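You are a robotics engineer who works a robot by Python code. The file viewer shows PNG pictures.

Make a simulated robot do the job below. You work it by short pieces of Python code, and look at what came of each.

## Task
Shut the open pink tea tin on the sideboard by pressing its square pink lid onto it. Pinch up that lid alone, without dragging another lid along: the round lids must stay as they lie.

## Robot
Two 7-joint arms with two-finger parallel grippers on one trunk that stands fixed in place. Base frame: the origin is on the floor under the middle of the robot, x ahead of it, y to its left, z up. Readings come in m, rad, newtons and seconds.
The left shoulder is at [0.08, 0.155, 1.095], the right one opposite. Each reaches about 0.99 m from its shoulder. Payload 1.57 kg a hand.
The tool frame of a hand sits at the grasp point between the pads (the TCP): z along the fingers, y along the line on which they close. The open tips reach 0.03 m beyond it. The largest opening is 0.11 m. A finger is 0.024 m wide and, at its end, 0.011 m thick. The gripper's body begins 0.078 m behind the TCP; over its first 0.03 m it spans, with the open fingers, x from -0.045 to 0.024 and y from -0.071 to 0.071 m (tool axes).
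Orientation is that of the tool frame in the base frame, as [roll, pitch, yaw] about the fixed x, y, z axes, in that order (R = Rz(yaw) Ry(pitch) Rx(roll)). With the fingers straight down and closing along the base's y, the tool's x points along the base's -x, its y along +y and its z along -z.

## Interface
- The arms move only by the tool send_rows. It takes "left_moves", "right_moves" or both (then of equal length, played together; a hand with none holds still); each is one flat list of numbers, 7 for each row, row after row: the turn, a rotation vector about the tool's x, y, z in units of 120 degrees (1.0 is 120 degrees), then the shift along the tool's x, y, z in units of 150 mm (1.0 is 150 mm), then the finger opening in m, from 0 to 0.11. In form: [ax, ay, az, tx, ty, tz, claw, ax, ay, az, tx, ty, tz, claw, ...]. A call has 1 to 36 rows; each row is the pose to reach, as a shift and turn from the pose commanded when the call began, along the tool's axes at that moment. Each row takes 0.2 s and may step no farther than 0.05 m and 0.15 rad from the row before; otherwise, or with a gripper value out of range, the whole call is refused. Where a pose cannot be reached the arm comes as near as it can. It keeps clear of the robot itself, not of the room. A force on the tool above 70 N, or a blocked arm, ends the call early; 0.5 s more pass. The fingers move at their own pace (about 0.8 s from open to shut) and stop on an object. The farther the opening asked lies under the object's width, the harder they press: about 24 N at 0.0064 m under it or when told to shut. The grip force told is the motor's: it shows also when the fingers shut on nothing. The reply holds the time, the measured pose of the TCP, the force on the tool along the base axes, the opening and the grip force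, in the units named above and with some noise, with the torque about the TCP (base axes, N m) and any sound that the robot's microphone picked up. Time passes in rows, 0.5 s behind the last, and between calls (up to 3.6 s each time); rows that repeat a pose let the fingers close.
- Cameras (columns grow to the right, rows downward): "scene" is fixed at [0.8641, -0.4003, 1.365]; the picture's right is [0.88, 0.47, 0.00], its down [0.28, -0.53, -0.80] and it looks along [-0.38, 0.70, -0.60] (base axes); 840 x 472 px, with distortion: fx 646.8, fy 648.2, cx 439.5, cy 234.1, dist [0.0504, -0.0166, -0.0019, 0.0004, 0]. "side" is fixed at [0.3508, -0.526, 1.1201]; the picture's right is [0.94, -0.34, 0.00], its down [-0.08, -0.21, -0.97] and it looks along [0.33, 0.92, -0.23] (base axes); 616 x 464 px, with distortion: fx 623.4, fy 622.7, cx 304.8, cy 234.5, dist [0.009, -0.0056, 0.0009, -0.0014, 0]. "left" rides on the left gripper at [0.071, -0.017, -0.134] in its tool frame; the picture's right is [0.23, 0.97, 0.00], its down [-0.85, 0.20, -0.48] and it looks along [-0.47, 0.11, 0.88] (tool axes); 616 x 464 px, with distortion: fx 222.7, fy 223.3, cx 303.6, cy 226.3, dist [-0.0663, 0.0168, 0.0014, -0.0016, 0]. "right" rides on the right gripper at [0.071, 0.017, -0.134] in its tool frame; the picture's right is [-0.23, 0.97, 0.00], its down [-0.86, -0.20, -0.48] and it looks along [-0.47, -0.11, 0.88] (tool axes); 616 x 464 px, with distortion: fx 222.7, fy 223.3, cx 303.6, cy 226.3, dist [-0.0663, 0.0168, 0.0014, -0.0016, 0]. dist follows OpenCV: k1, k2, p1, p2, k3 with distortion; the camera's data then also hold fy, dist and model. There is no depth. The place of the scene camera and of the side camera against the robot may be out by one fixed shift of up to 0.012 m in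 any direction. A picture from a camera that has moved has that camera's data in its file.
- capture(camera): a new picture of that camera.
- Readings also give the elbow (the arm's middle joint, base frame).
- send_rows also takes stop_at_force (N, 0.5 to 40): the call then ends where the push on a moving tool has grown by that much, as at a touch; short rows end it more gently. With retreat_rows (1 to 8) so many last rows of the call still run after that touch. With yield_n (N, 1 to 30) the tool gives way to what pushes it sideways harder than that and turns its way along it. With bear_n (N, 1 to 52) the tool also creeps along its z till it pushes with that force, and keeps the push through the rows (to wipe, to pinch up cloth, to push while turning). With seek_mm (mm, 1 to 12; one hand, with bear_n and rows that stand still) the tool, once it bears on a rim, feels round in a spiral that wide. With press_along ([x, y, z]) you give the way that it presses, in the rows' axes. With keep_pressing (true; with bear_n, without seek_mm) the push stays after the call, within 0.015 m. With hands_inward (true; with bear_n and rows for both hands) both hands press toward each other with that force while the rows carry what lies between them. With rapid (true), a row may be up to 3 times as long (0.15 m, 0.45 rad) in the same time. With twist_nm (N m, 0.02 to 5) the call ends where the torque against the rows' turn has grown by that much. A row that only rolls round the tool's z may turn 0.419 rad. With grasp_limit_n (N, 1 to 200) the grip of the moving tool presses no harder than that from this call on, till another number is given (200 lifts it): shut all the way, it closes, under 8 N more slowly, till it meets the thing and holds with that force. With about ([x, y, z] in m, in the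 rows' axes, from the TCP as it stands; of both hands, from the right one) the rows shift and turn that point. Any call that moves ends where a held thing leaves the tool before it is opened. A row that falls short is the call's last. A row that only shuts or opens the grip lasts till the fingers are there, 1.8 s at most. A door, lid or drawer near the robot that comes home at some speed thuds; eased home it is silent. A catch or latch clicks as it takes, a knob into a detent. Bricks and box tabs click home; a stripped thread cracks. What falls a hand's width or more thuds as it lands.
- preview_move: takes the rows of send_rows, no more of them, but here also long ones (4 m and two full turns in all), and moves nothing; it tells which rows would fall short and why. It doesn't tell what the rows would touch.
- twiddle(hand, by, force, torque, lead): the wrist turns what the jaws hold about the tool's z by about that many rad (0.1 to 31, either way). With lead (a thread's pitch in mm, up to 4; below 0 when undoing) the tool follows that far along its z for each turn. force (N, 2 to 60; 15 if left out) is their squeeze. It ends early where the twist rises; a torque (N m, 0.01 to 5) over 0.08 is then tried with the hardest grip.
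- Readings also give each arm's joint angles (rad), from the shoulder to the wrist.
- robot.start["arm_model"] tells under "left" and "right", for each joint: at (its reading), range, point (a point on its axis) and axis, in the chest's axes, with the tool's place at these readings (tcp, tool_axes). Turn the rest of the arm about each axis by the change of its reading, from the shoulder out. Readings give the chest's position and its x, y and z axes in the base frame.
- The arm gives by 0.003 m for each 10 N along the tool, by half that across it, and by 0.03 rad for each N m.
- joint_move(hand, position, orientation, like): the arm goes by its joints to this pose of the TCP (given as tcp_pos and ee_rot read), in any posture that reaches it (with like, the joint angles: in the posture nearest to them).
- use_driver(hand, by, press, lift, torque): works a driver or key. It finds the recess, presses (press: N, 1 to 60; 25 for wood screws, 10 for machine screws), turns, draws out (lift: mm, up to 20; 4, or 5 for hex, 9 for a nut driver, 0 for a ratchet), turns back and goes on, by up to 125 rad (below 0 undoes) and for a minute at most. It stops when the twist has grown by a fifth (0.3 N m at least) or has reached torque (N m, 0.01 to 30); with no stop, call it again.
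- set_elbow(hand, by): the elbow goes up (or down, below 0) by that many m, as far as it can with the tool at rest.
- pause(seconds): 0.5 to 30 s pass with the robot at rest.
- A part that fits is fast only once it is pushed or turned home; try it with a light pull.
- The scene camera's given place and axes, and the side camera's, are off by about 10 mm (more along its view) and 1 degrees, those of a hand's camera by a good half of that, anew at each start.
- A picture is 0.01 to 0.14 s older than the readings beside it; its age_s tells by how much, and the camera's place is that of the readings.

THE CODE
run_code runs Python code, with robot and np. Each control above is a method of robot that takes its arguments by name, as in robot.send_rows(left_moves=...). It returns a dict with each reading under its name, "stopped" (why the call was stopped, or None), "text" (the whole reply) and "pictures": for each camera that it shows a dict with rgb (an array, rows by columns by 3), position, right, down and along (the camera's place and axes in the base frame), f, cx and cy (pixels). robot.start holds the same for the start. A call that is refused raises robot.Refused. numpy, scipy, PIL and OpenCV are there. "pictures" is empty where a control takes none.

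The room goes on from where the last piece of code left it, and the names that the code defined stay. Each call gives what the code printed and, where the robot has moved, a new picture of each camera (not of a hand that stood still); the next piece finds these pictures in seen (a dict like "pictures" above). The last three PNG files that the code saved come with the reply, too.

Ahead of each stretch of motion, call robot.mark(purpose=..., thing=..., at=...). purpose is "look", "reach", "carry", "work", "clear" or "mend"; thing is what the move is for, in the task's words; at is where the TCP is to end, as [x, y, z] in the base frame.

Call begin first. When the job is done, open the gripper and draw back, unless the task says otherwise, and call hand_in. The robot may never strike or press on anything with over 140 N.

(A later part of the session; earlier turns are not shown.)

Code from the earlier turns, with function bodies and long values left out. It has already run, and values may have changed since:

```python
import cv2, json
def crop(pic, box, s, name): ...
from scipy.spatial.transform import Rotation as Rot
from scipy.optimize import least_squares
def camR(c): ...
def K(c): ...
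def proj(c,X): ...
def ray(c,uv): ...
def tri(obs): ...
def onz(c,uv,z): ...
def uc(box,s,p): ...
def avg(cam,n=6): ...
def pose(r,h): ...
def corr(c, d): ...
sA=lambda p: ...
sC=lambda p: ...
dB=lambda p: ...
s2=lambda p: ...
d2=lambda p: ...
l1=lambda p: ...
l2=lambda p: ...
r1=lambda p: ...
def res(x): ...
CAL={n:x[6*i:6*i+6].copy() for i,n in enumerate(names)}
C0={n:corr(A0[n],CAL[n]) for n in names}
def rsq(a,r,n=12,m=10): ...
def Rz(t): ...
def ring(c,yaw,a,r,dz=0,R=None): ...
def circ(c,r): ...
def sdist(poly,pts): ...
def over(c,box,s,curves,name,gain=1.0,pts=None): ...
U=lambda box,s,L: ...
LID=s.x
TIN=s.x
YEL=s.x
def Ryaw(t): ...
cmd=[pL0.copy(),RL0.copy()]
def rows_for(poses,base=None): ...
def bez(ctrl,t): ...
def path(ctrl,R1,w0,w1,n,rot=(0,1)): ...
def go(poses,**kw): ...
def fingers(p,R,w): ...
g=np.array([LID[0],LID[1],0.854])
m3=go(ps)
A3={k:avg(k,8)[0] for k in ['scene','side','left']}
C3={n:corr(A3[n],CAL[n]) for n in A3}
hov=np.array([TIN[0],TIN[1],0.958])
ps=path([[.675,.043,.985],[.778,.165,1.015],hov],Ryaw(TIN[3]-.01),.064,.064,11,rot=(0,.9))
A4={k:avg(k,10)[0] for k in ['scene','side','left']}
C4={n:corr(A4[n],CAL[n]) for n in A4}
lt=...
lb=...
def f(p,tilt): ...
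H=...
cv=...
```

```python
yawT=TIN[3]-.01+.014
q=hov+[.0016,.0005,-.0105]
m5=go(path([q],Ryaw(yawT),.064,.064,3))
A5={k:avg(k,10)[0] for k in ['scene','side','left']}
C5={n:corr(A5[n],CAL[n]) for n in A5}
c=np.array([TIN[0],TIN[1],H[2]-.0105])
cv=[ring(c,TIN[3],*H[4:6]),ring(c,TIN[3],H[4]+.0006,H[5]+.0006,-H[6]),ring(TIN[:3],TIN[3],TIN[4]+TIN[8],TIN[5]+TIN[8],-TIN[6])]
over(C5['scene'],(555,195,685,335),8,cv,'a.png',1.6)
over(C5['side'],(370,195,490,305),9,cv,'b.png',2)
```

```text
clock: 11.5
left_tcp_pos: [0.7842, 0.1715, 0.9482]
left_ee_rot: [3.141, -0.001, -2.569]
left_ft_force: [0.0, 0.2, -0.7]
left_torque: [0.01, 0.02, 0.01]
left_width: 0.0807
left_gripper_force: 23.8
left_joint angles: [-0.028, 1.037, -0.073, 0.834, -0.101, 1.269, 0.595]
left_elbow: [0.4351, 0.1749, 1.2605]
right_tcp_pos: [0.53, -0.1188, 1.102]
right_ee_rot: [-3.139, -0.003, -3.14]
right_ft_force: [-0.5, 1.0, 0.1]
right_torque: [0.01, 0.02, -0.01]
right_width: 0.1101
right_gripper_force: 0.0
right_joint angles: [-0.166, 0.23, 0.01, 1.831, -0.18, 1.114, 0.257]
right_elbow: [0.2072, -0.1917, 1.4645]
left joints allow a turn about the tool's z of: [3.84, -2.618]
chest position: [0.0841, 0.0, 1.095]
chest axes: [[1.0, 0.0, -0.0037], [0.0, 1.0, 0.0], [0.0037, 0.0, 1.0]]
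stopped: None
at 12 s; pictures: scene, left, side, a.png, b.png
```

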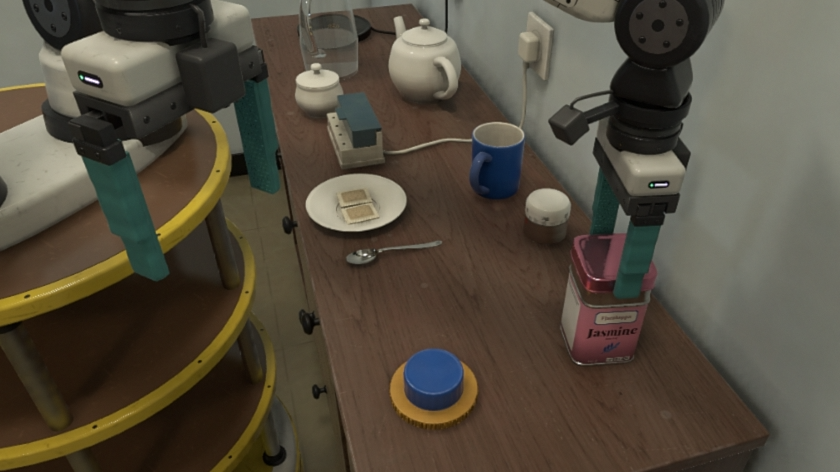

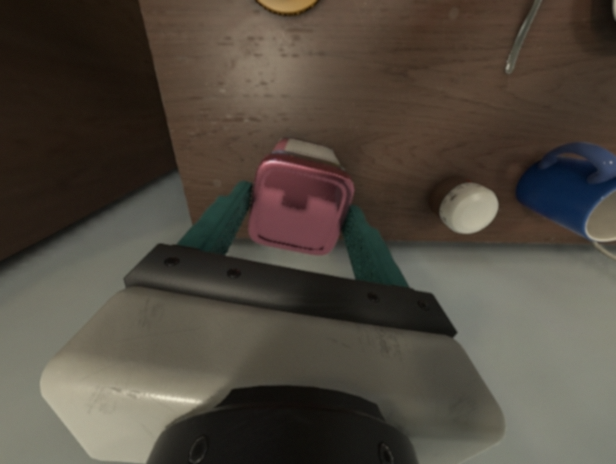

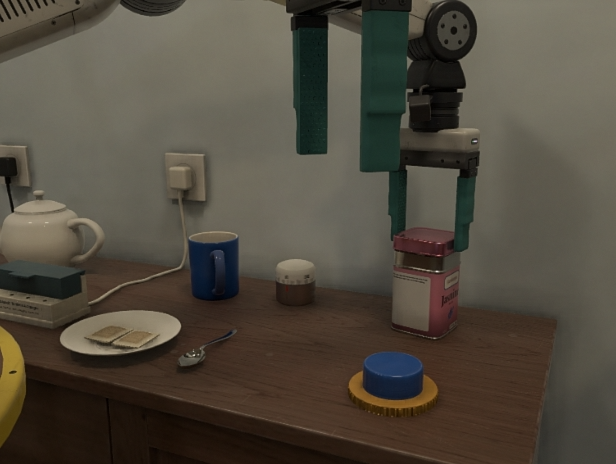

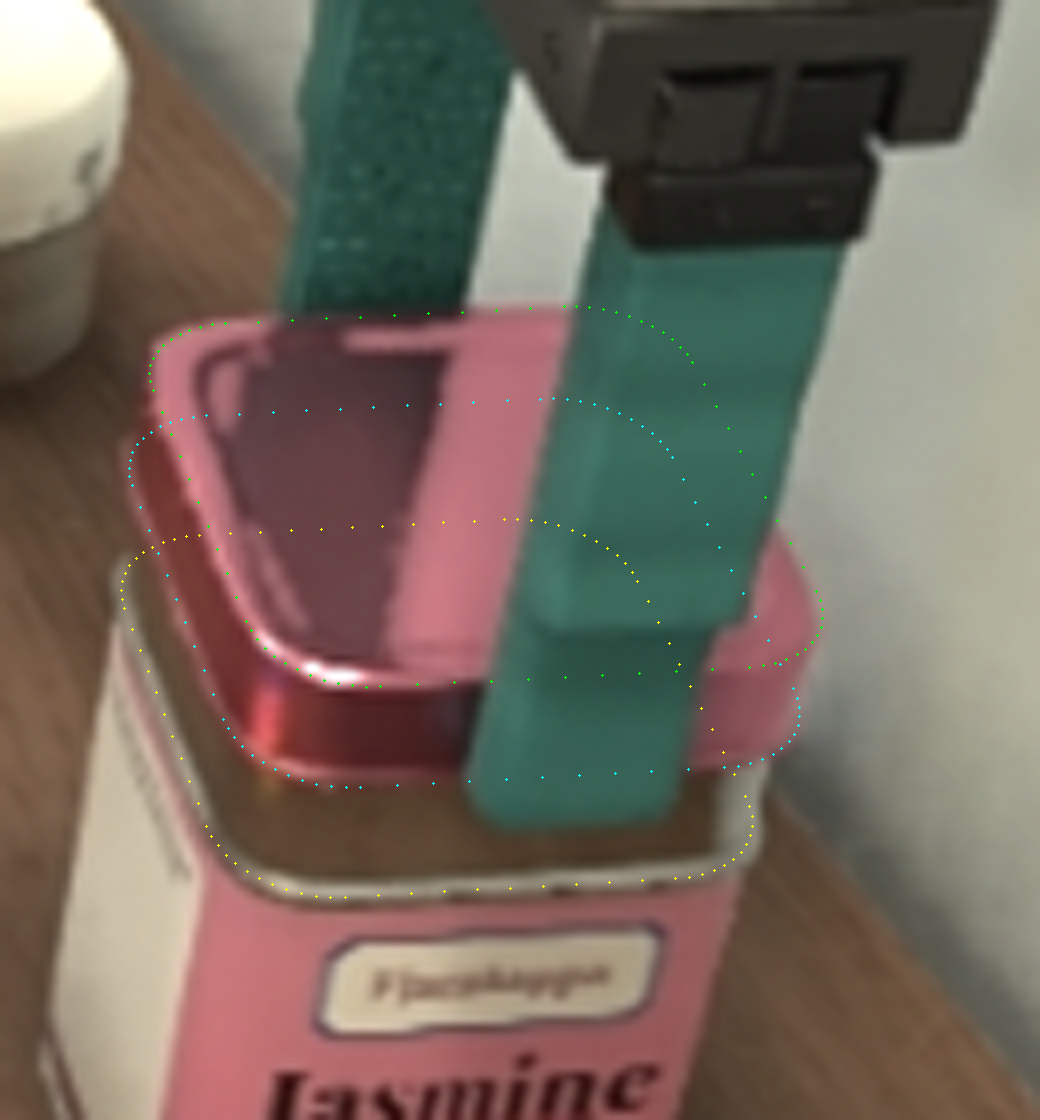

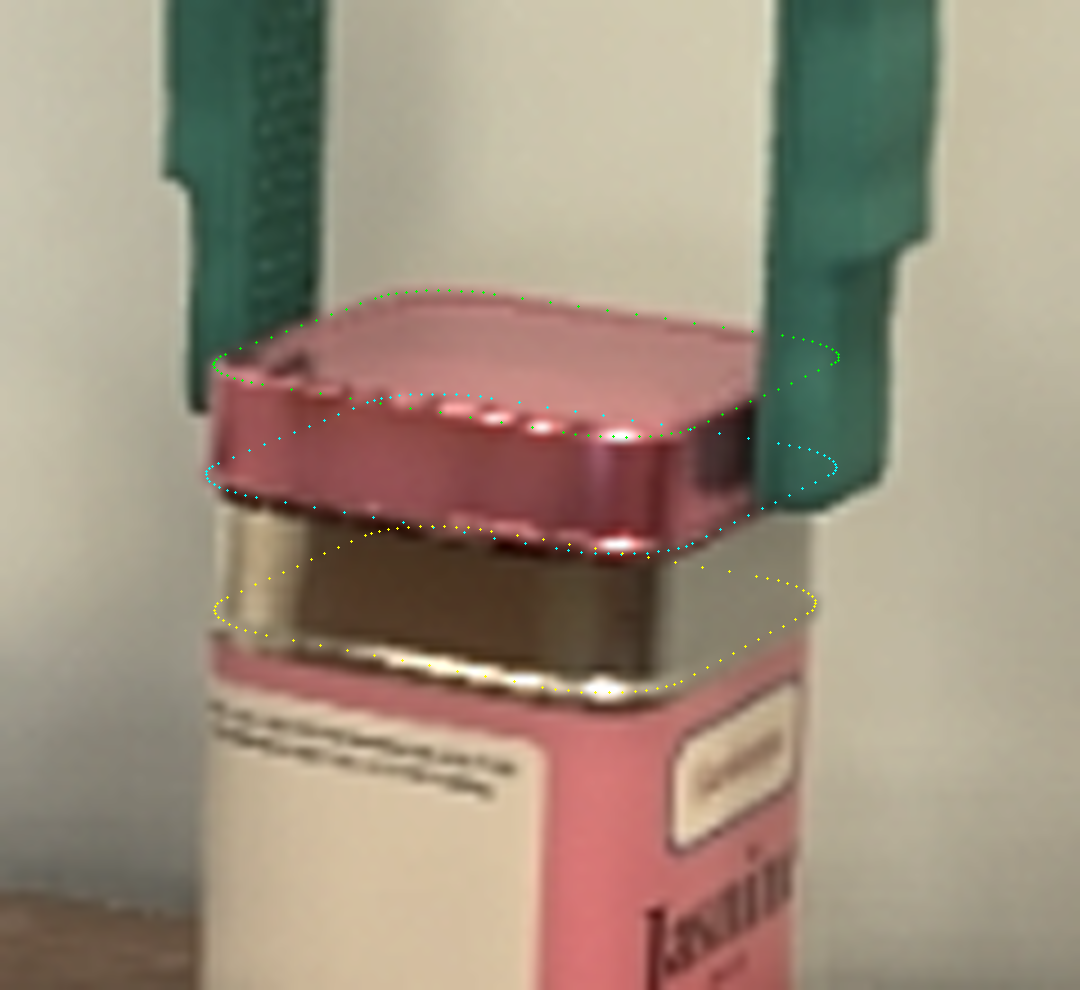

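```python
robot.mark(purpose='work',thing='square pink lid onto the pink tea tin',at=[float(TIN[0]),float(TIN[1]),0.930])
ps=[(q-[0,0,d],Ryaw(yawT),.064) for d in np.linspace(.002,.024,12)]
m6=go(ps,stop_at_force=16)
def look(dz):
    A={k:avg(k,10)[0] for k in ['scene','side','left']}
    C={n:corr(A[n],CAL[n]) for n in A}
    c=np.array([TIN[0],TIN[1],TIN[2]+dz])
    cv=[ring(c,TIN[3],*H[4:6]),ring(c,TIN[3],H[4]+.0006,H[5]+.0006,-H[6]),ring(TIN[:3],TIN[3],TIN[4]+TIN[8],TIN[5]+TIN[8],-TIN[7])]
    over(C['scene'],(555,225,685,375),7,cv,'a.png',1.6)
    over(C['side'],(370,220,490,345),9,cv,'b.png',2)
    over(C['left'],(225,120,385,280),7,[],'c.png',1.3)
    return C
C6=look(.001)
```

```text
clock: 14.3
left_tcp_pos: [0.786, 0.1718, 0.9296]
left_ee_rot: [-3.14, 0.002, -2.567]
left_ft_force: [-3.8, 1.4, 12.3]
left_torque: [-0.02, 0.0, -0.02]
left_width: 0.0807
left_gripper_force: 23.9
left_joint angles: [-0.024, 1.052, -0.075, 0.855, -0.101, 1.227, 0.595]
left_elbow: [0.4427, 0.1746, 1.2573]
right_tcp_pos: [0.5298, -0.1189, 1.1021]
right_ee_rot: [-3.139, -0.003, -3.14]
right_ft_force: [-0.3, -0.1, 0.3]
right_torque: [0.01, 0.03, -0.01]
right_width: 0.1101
right_gripper_force: 0.1
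right_joint angles: [-0.164, 0.234, 0.01, 1.827, -0.18, 1.114, 0.257]
right_elbow: [0.2046, -0.1932, 1.4674]
left joints allow a turn about the tool's z of: [3.84, -2.618]
chest position: [0.0836, -0.0002, 1.0951]
chest axes: [[1.0, 0.0, -0.0029], [0.0, 1.0, 0.0001], [0.0029, -0.0001, 1.0]]
heard: snap
stopped: None
at 14 s; pictures: scene, left, side, a.png, b.png, c.png
```

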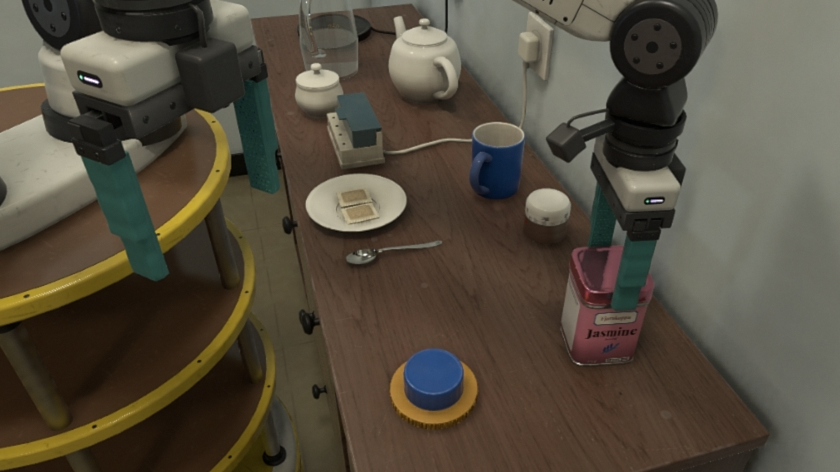

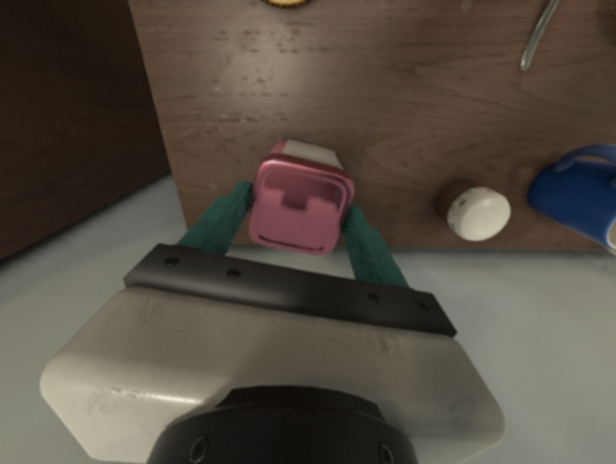

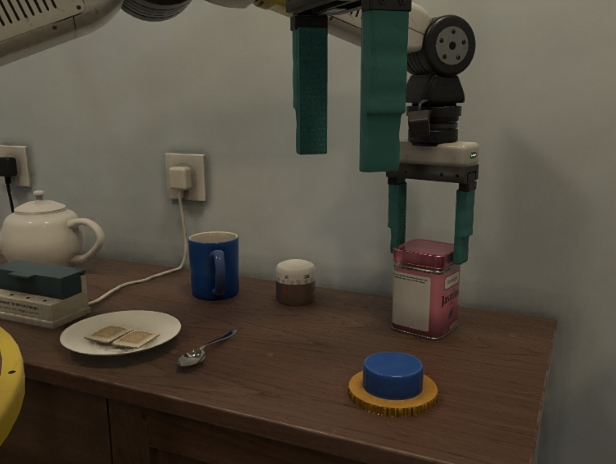

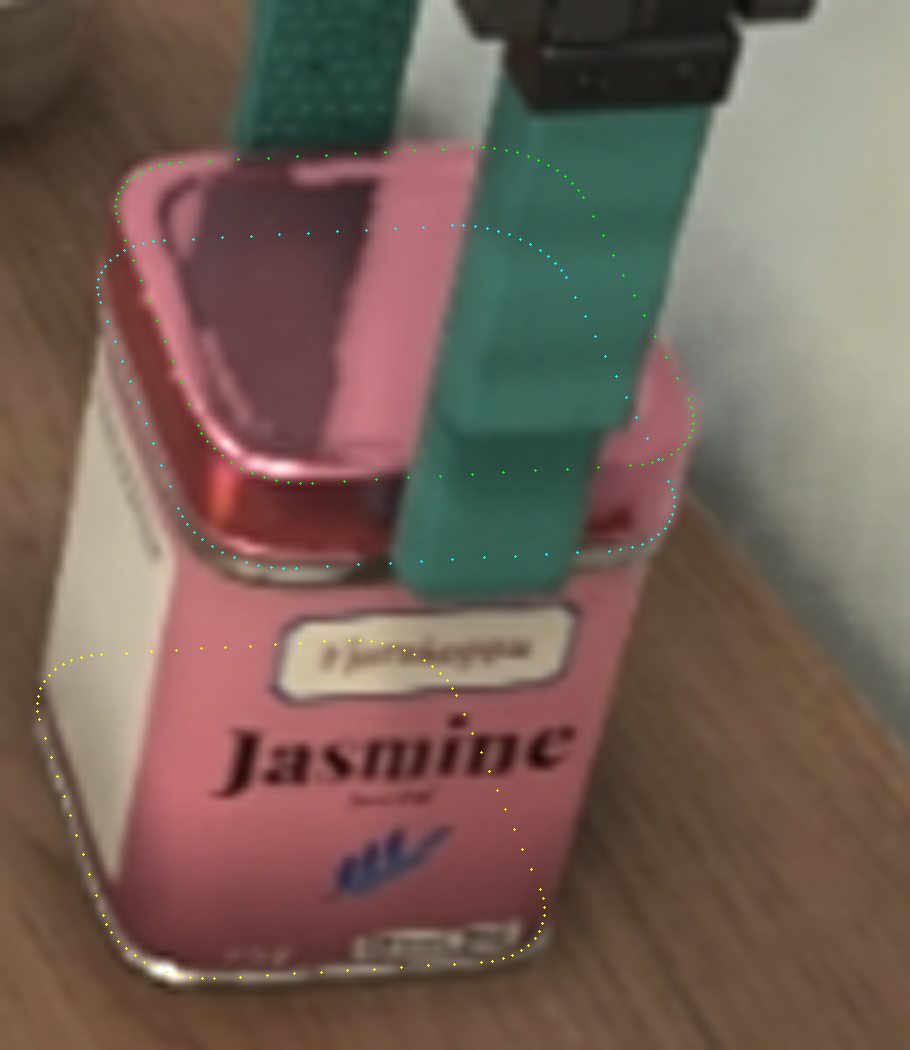

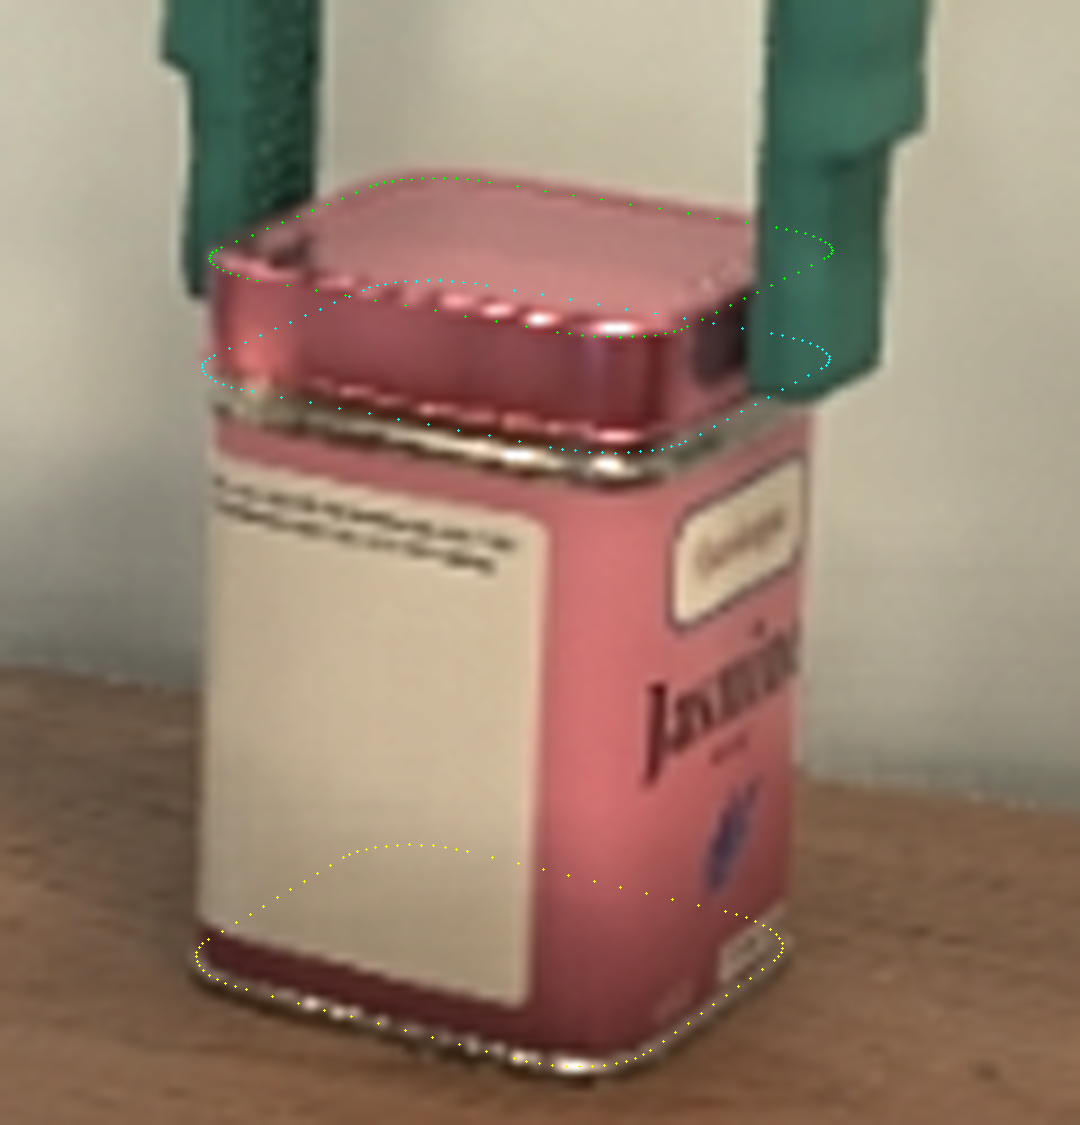

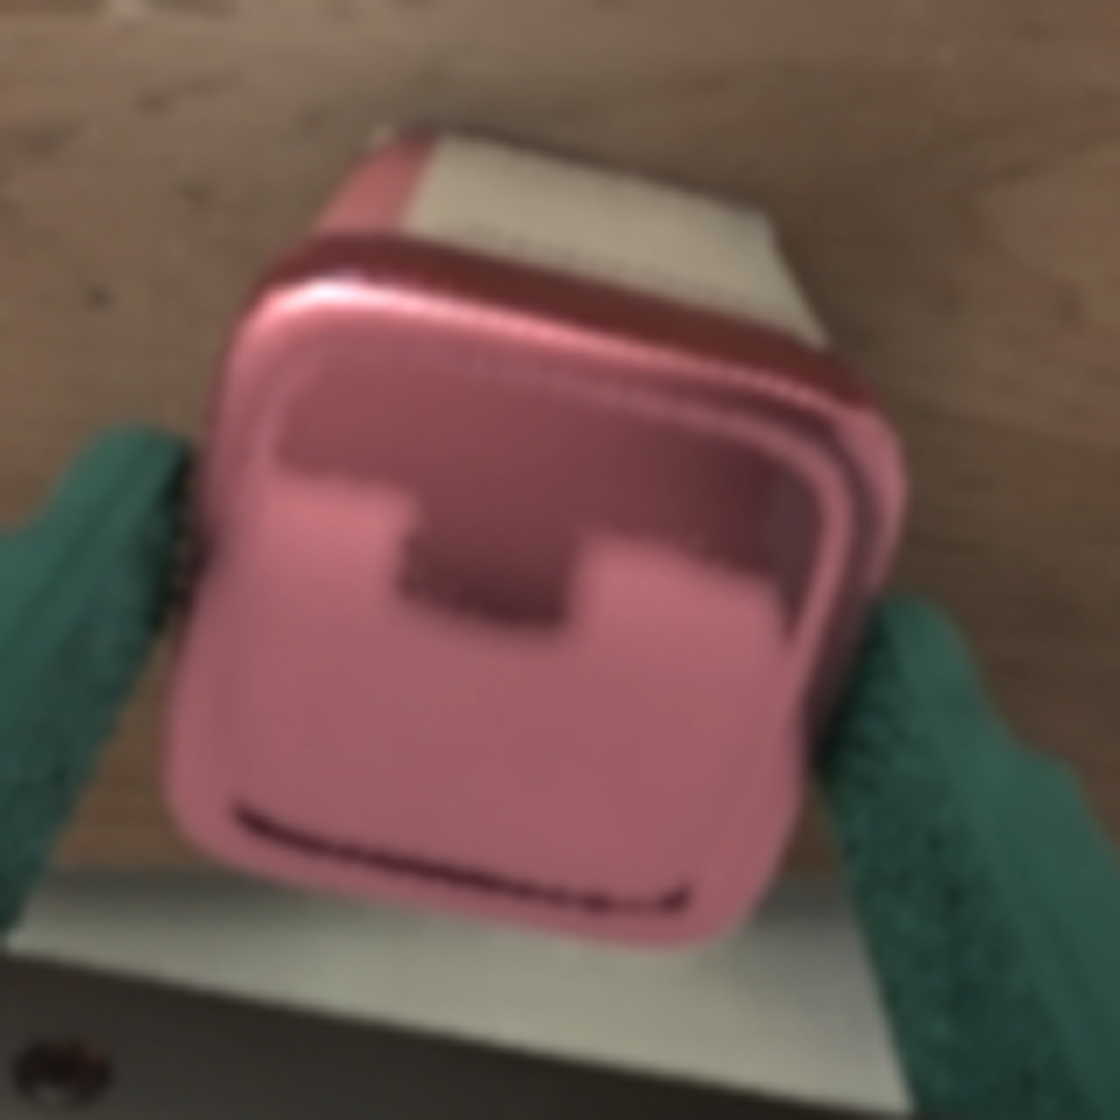

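```python
q2=cmd[0]+[-.0008,.0002,-.004]
m7=go(path([q2],Ryaw(yawT),.064,.064,3),stop_at_force=14)
C7=look(.0023)
def shift(a,b,box):
    x0,y0,x1,y1=box
    ga=cv2.cvtColor(a['img'].astype(np.float32),cv2.COLOR_RGB2GRAY); gb=cv2.cvtColor(b['img'].astype(np.float32),cv2.COLOR_RGB2GRAY)
    W=np.array([[1,0,x0],[0,1,y0]],np.float32)
    cc,W=cv2.findTransformECC(ga[y0:y1,x0:x1],gb,W,cv2.MOTION_TRANSLATION,(3,200,1e-6),None,3)
    return np.round(W[:,2]-[x0,y0],2),round(cc,3)
print('lid',shift(C6['side'],C7['side'],(405,236,450,266)),'tin',shift(C6['side'],C7['side'],(392,278,455,338)))
```

```text
clock: 15.1
left_tcp_pos: [0.786, 0.1718, 0.9295]
left_ee_rot: [-3.14, 0.002, -2.567]
left_ft_force: [-2.5, 0.7, 19.4]
left_torque: [0.06, 0.15, -0.01]
left_width: 0.0807
left_gripper_force: 23.8
left_joint angles: [-0.024, 1.054, -0.075, 0.852, -0.101, 1.229, 0.595]
left_elbow: [0.4388, 0.1731, 1.2559]
right_tcp_pos: [0.5298, -0.119, 1.1021]
right_ee_rot: [-3.139, -0.003, -3.14]
right_ft_force: [-0.5, 0.4, -0.1]
right_torque: [0.03, 0.01, 0.02]
right_width: 0.1101
right_gripper_force: 0.1
right_joint angles: [-0.164, 0.234, 0.01, 1.827, -0.18, 1.114, 0.255]
right_elbow: [0.2053, -0.1931, 1.4642]
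left joints allow a turn about the tool's z of: [3.84, -2.618]
chest position: [0.0833, -0.0002, 1.0951]
chest axes: [[1.0, 0.0, -0.0026], [0.0, 1.0, 0.0001], [0.0026, -0.0001, 1.0]]
stopped: None
lid (array([-0.31,  0.08]), 0.986) tin (array([ 0.07, -0.02]), 0.997)
at 15 s; pictures: scene, side, a.png, b.png, c.png
```

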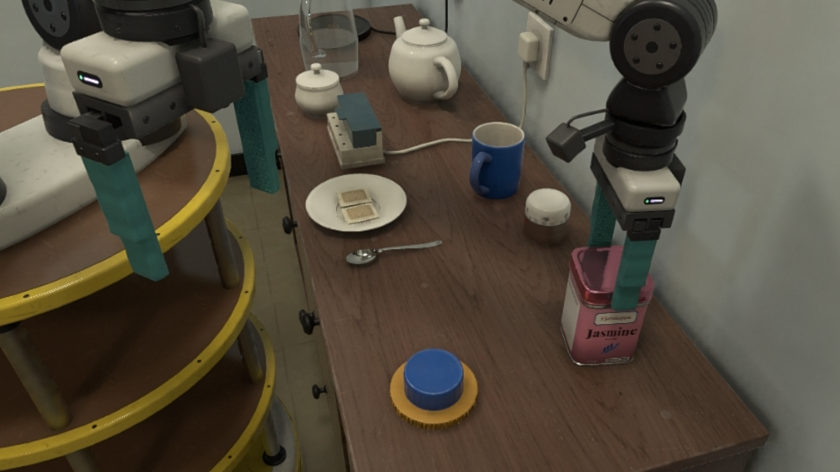

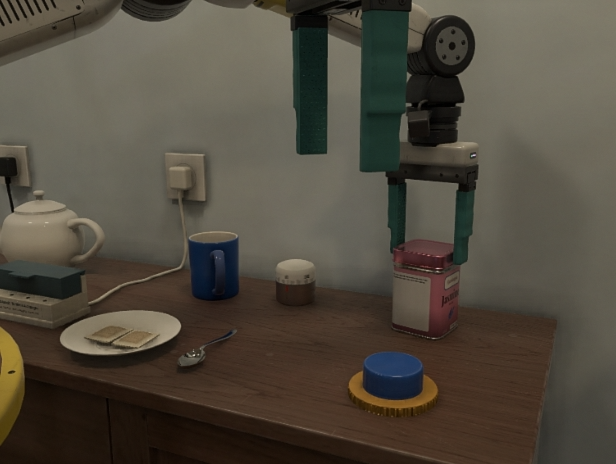

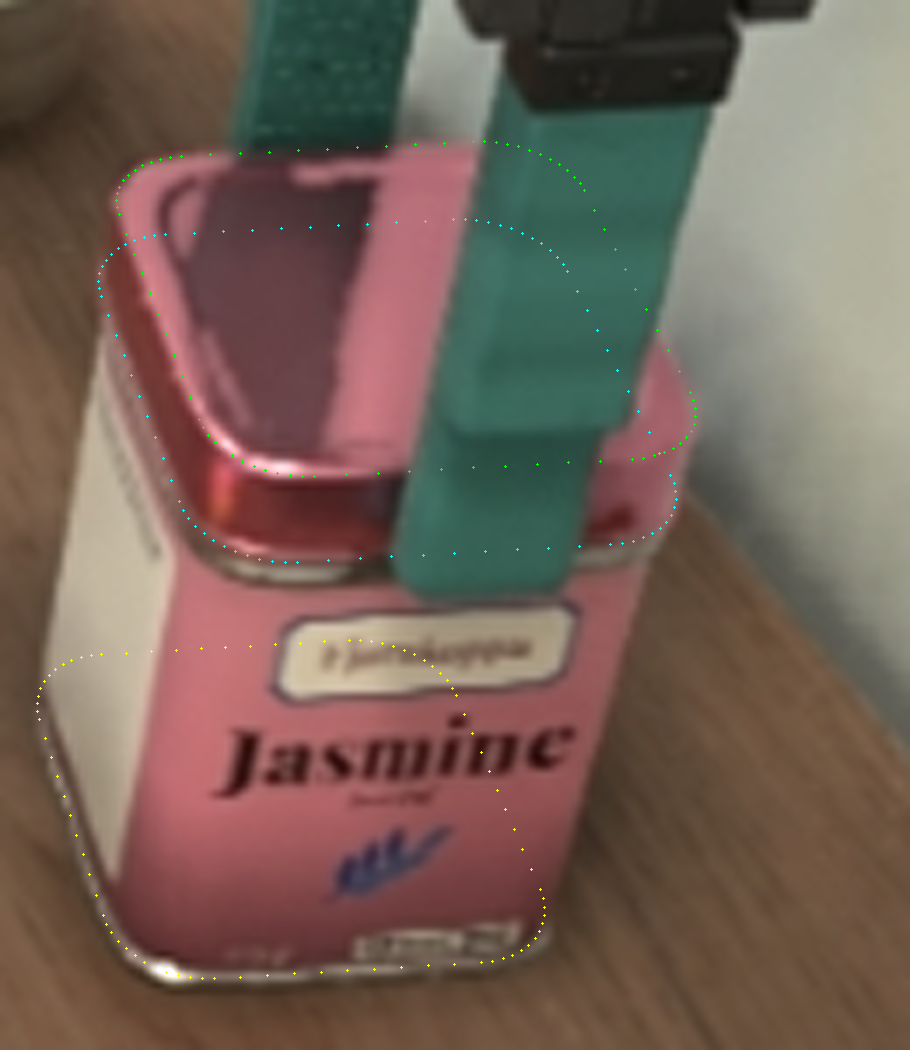

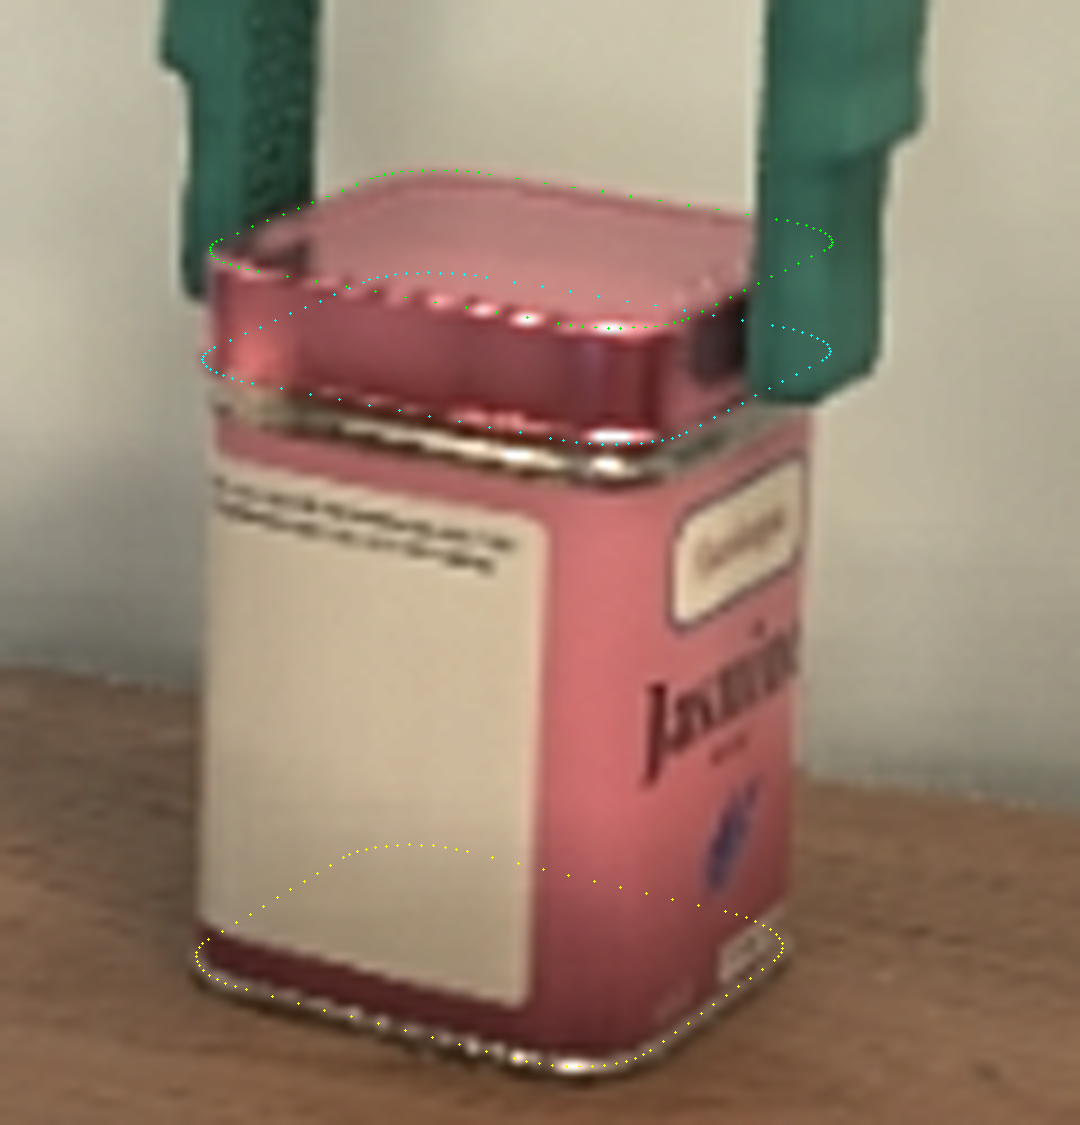

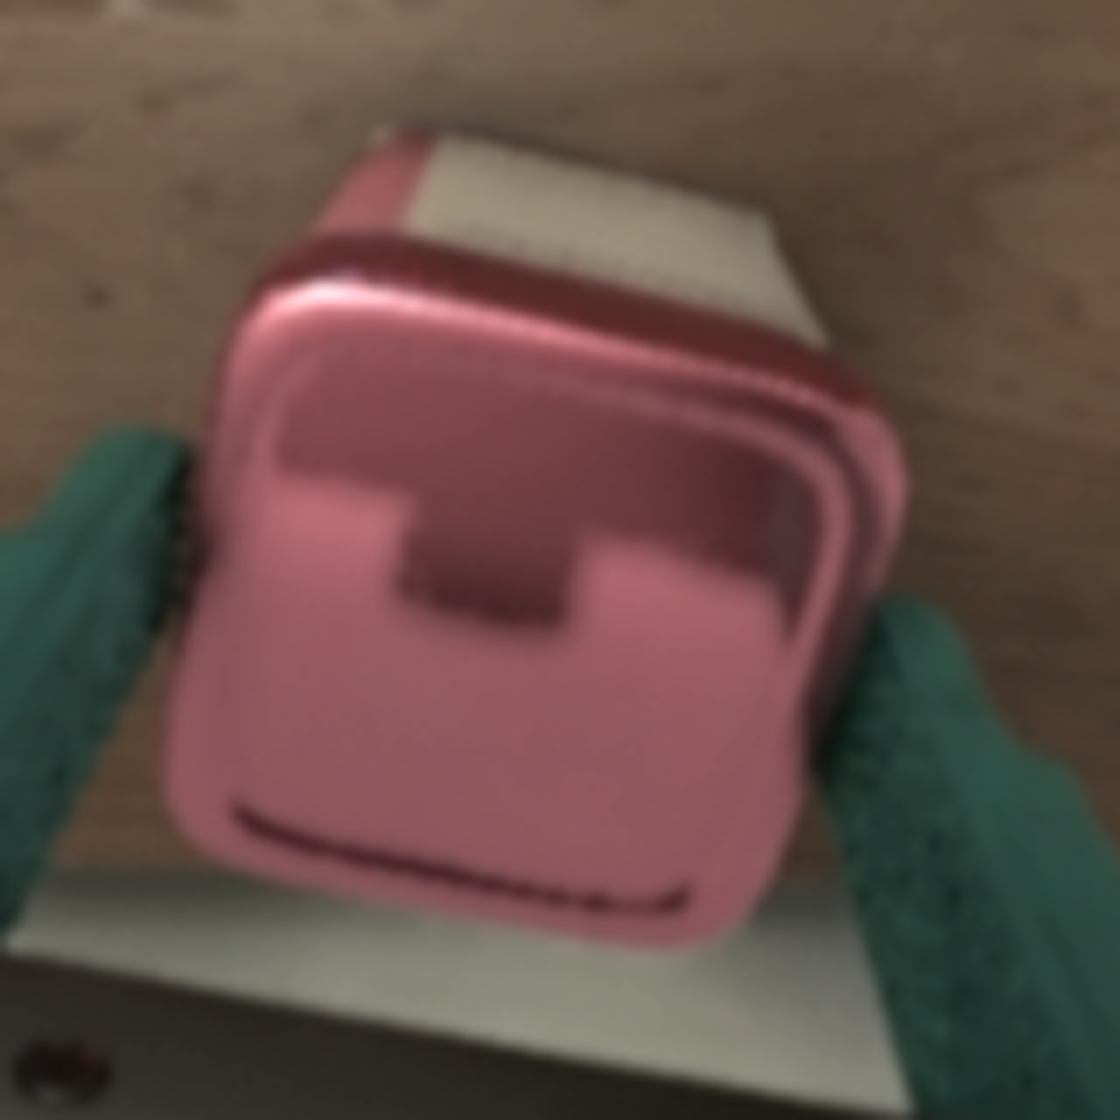

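```python
q3=np.array([cmd[0][0],cmd[0][1],0.933])
robot.mark(purpose='work',thing='square pink lid, light pull to check that it holds',at=[float(v) for v in q3])
m8=go(path([q3],Ryaw(yawT),.064,.064,4))
C8=look(.0023)
print('lid',shift(C7['side'],C8['side'],(405,236,450,262)),'tin',shift(C7['side'],C8['side'],(392,278,455,338)))
print('tin scene',shift(C7['scene'],C8['scene'],(575,322,635,358)))
```

```text
clock: 16.2
left_tcp_pos: [0.7842, 0.172, 0.9336]
left_ee_rot: [3.141, -0.002, -2.567]
left_ft_force: [0.4, -0.6, -2.8]
left_torque: [-0.02, 0.02, -0.02]
left_width: 0.0807
left_gripper_force: 23.8
left_joint angles: [-0.024, 1.047, -0.075, 0.855, -0.099, 1.237, 0.595]
left_elbow: [0.439, 0.1734, 1.2592]
right_tcp_pos: [0.53, -0.1188, 1.102]
right_ee_rot: [-3.139, -0.003, -3.14]
right_ft_force: [0.8, 0.5, -0.2]
right_torque: [-0.04, -0.04, 0.02]
right_width: 0.1101
right_gripper_force: 0.1
right_joint angles: [-0.166, 0.23, 0.01, 1.831, -0.18, 1.114, 0.257]
right_elbow: [0.2049, -0.1911, 1.4675]
left joints allow a turn about the tool's z of: [3.84, -2.618]
chest position: [0.0838, 0.0003, 1.095]
chest axes: [[1.0, 0.0, -0.0038], [0.0, 1.0, -0.0001], [0.0038, 0.0001, 1.0]]
stopped: None
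lid (array([-0.42, -2.4 ]), 0.976) tin (array([-0.73, -2.08]), 0.988)
tin scene (array([-0.64, -2.2 ]), 0.988)
at 16 s; pictures: scene, left, side, a.png, b.png, c.png
```

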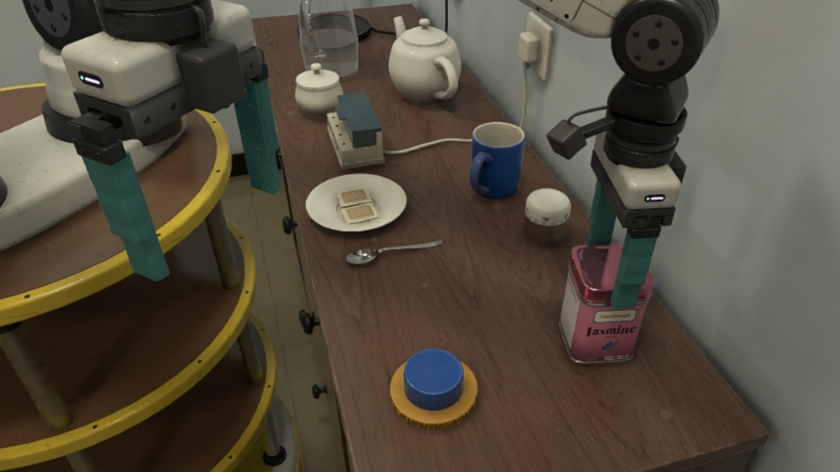

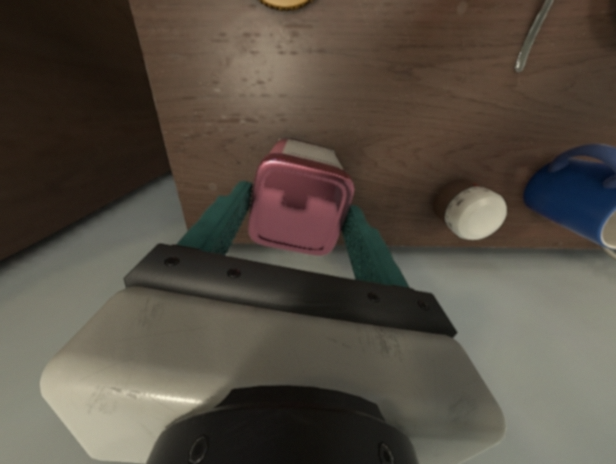

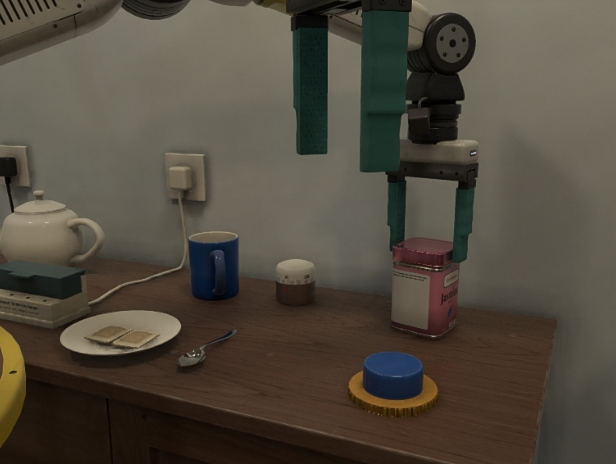

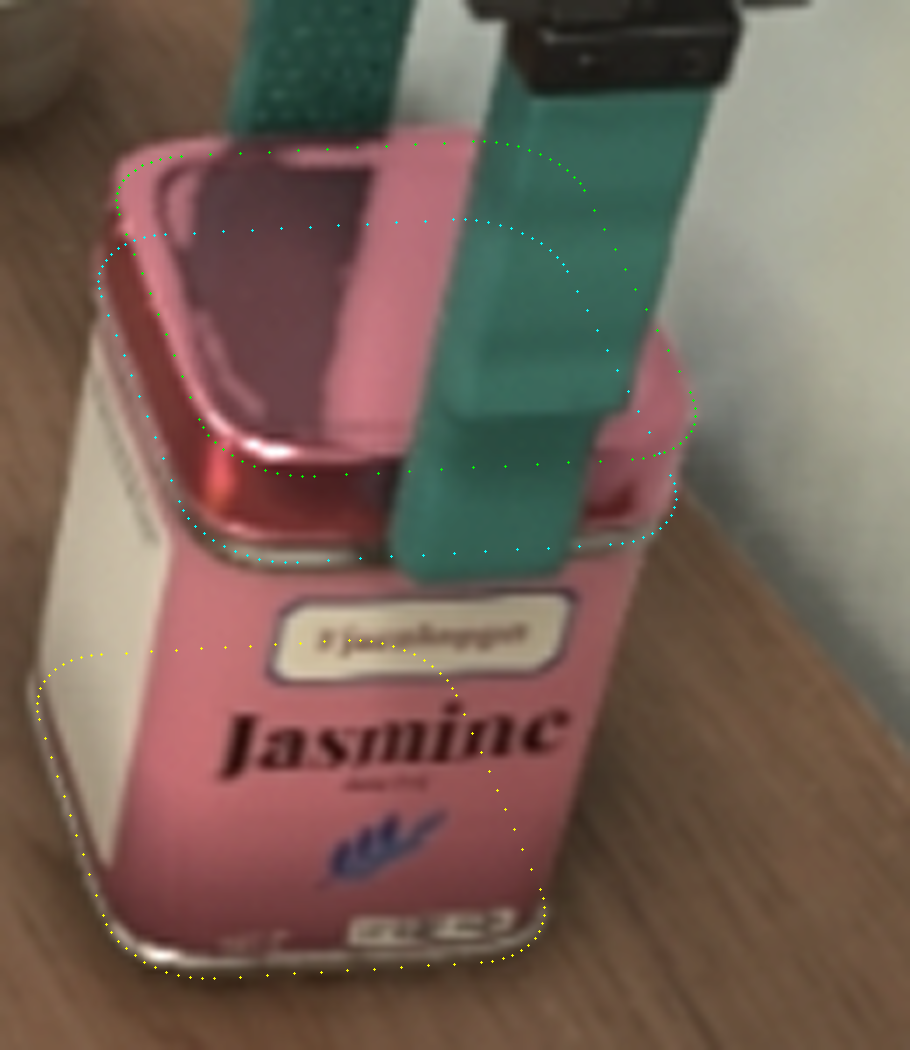

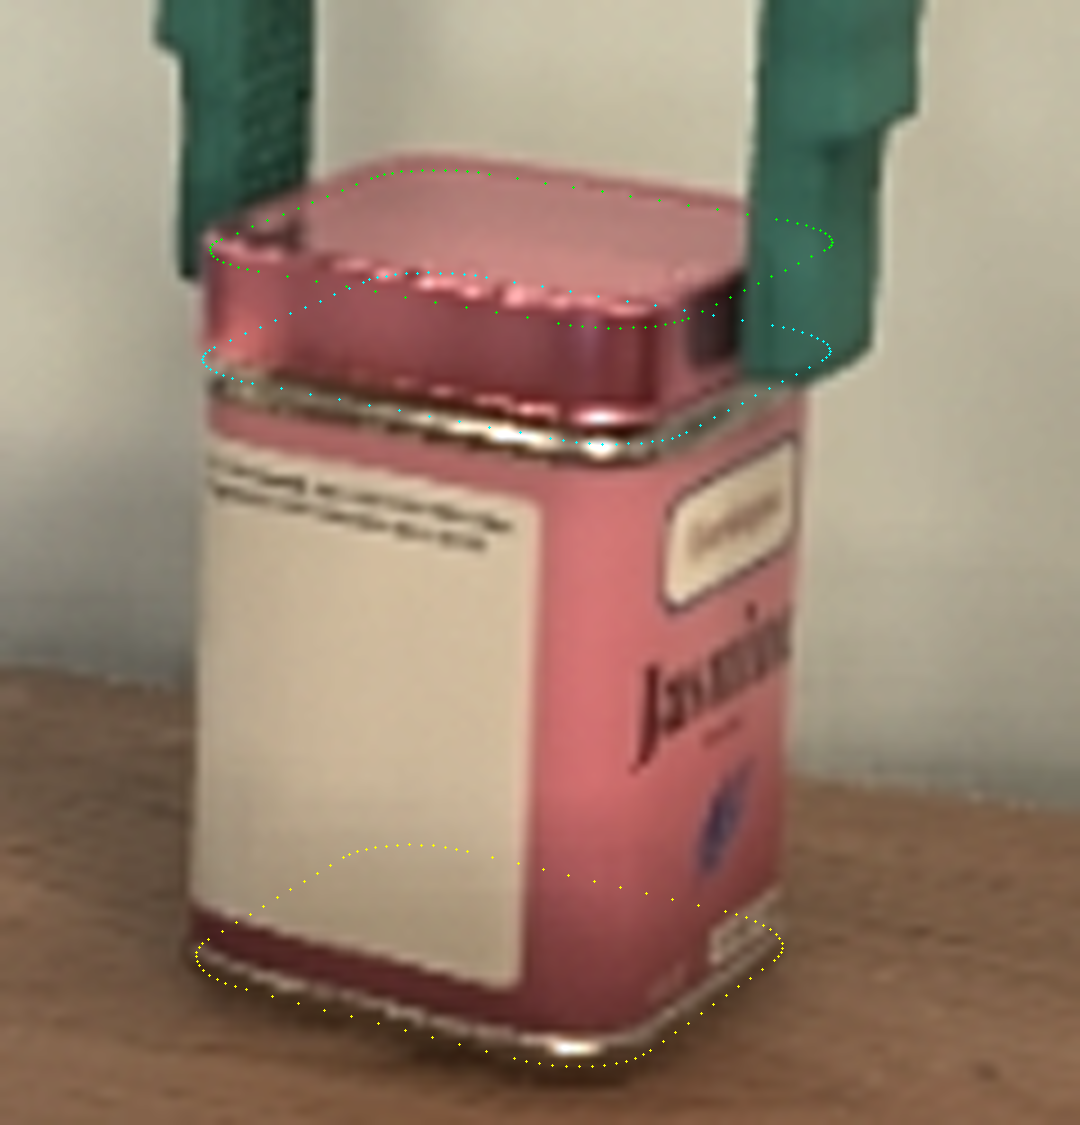

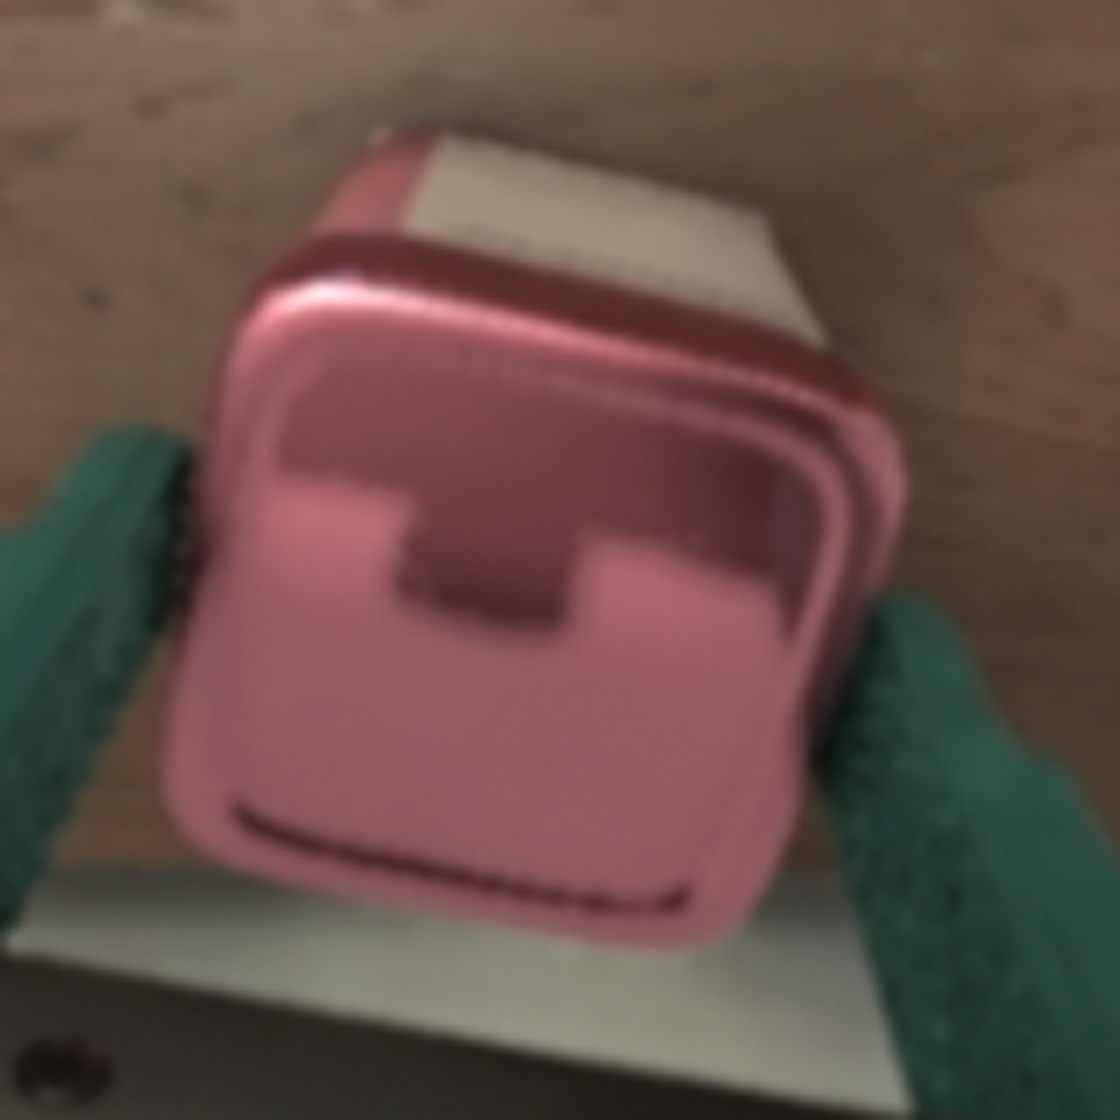

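```python
q4=np.array([cmd[0][0]+.0005,cmd[0][1],0.927])
robot.mark(purpose='carry',thing='shut pink tea tin, back down on the sideboard',at=[float(v) for v in q4])
m9=go(path([q4],Ryaw(yawT),.064,.064,3))
if m9['left_ft_force'][2]>0:
    end=np.array([.70,.15,1.06])
    robot.mark(purpose='clear',thing='shut pink tea tin',at=[float(v) for v in end])
    ps=[(q4,Ryaw(yawT),.11)]+path([q4+[0,0,.06],q4+[-.01,-.003,.11],end],Ryaw(yawT),.11,.11,8)
    t=robot.preview_move(left_moves=rows_for(ps))['text']; print(t)
    if 'every row is in reach' in t:
        m10=go(ps)
        C9=look(.0023)
        print('tin',shift(C0['side'],C9['side'],(392,278,455,338)),'yellow',shift(C0['side'],C9['side'],(348,402,440,420)),'blue',shift(C4['side'],C9['side'],(355,348,430,402)))
        over(C9['side'],(330,325,460,430),8,[circ([.6491,.015,YEL[2]],.0304),circ(YEL[:3],YEL[3])],'c.png',2)
```

```text
clock: 17.1
left_tcp_pos: [0.7843, 0.1723, 0.9308]
left_ee_rot: [-3.141, 0.0, -2.567]
left_ft_force: [-3.4, 0.2, 5.1]
left_torque: [0.02, 0.05, 0.02]
left_width: 0.0807
left_gripper_force: 24.3
left_joint angles: [-0.024, 1.051, -0.075, 0.855, -0.099, 1.232, 0.595]
left_elbow: [0.4352, 0.1755, 1.2561]
right_tcp_pos: [0.5297, -0.1188, 1.1021]
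right_ee_rot: [-3.139, -0.003, -3.14]
right_ft_force: [0.4, -0.2, 0.8]
right_torque: [0.01, -0.01, 0.02]
right_width: 0.1101
right_gripper_force: 0.0
right_joint angles: [-0.164, 0.23, 0.01, 1.829, -0.18, 1.114, 0.257]
right_elbow: [0.2049, -0.1911, 1.4675]
left joints allow a turn about the tool's z of: [3.84, -2.618]
chest position: [0.0833, 0.0002, 1.095]
chest axes: [[1.0, 0.0, -0.0034], [0.0, 1.0, 0.0], [0.0034, 0.0, 1.0]]
stopped: None
every row is in reach
clock: 20.1
left_tcp_pos: [0.698, 0.1492, 1.0608]
left_ee_rot: [-3.141, 0.0, -2.567]
left_ft_force: [-0.4, -1.0, -0.6]
left_torque: [-0.01, 0.02, -0.01]
left_width: 0.11
left_gripper_force: 0.1
left_joint angles: [-0.117, 0.667, -0.089, 1.237, -0.11, 1.244, 0.656]
left_elbow: [0.3523, 0.17, 1.3817]
right_tcp_pos: [0.5301, -0.1188, 1.102]
right_ee_rot: [-3.139, -0.003, -3.14]
right_ft_force: [-0.9, 0.3, 0.3]
right_torque: [-0.01, -0.01, -0.01]
right_width: 0.1101
right_gripper_force: 0.1
right_joint angles: [-0.164, 0.232, 0.01, 1.827, -0.18, 1.114, 0.257]
right_elbow: [0.2049, -0.192, 1.4674]
left joints allow a turn about the tool's z of: [4.014, -2.967]
chest position: [0.0833, 0.0002, 1.095]
chest axes: [[1.0, 0.0, -0.0034], [0.0, 1.0, 0.0], [0.0034, 0.0, 1.0]]
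stopped: None
tin (array([0.02, 0.33]), 0.966) yellow (array([-1.44, -0.58]), 0.645) blue (array([ 0.01, -0.01]), 0.998)
at 20 s; pictures: scene, left, side, a.png, b.png, c.png
```

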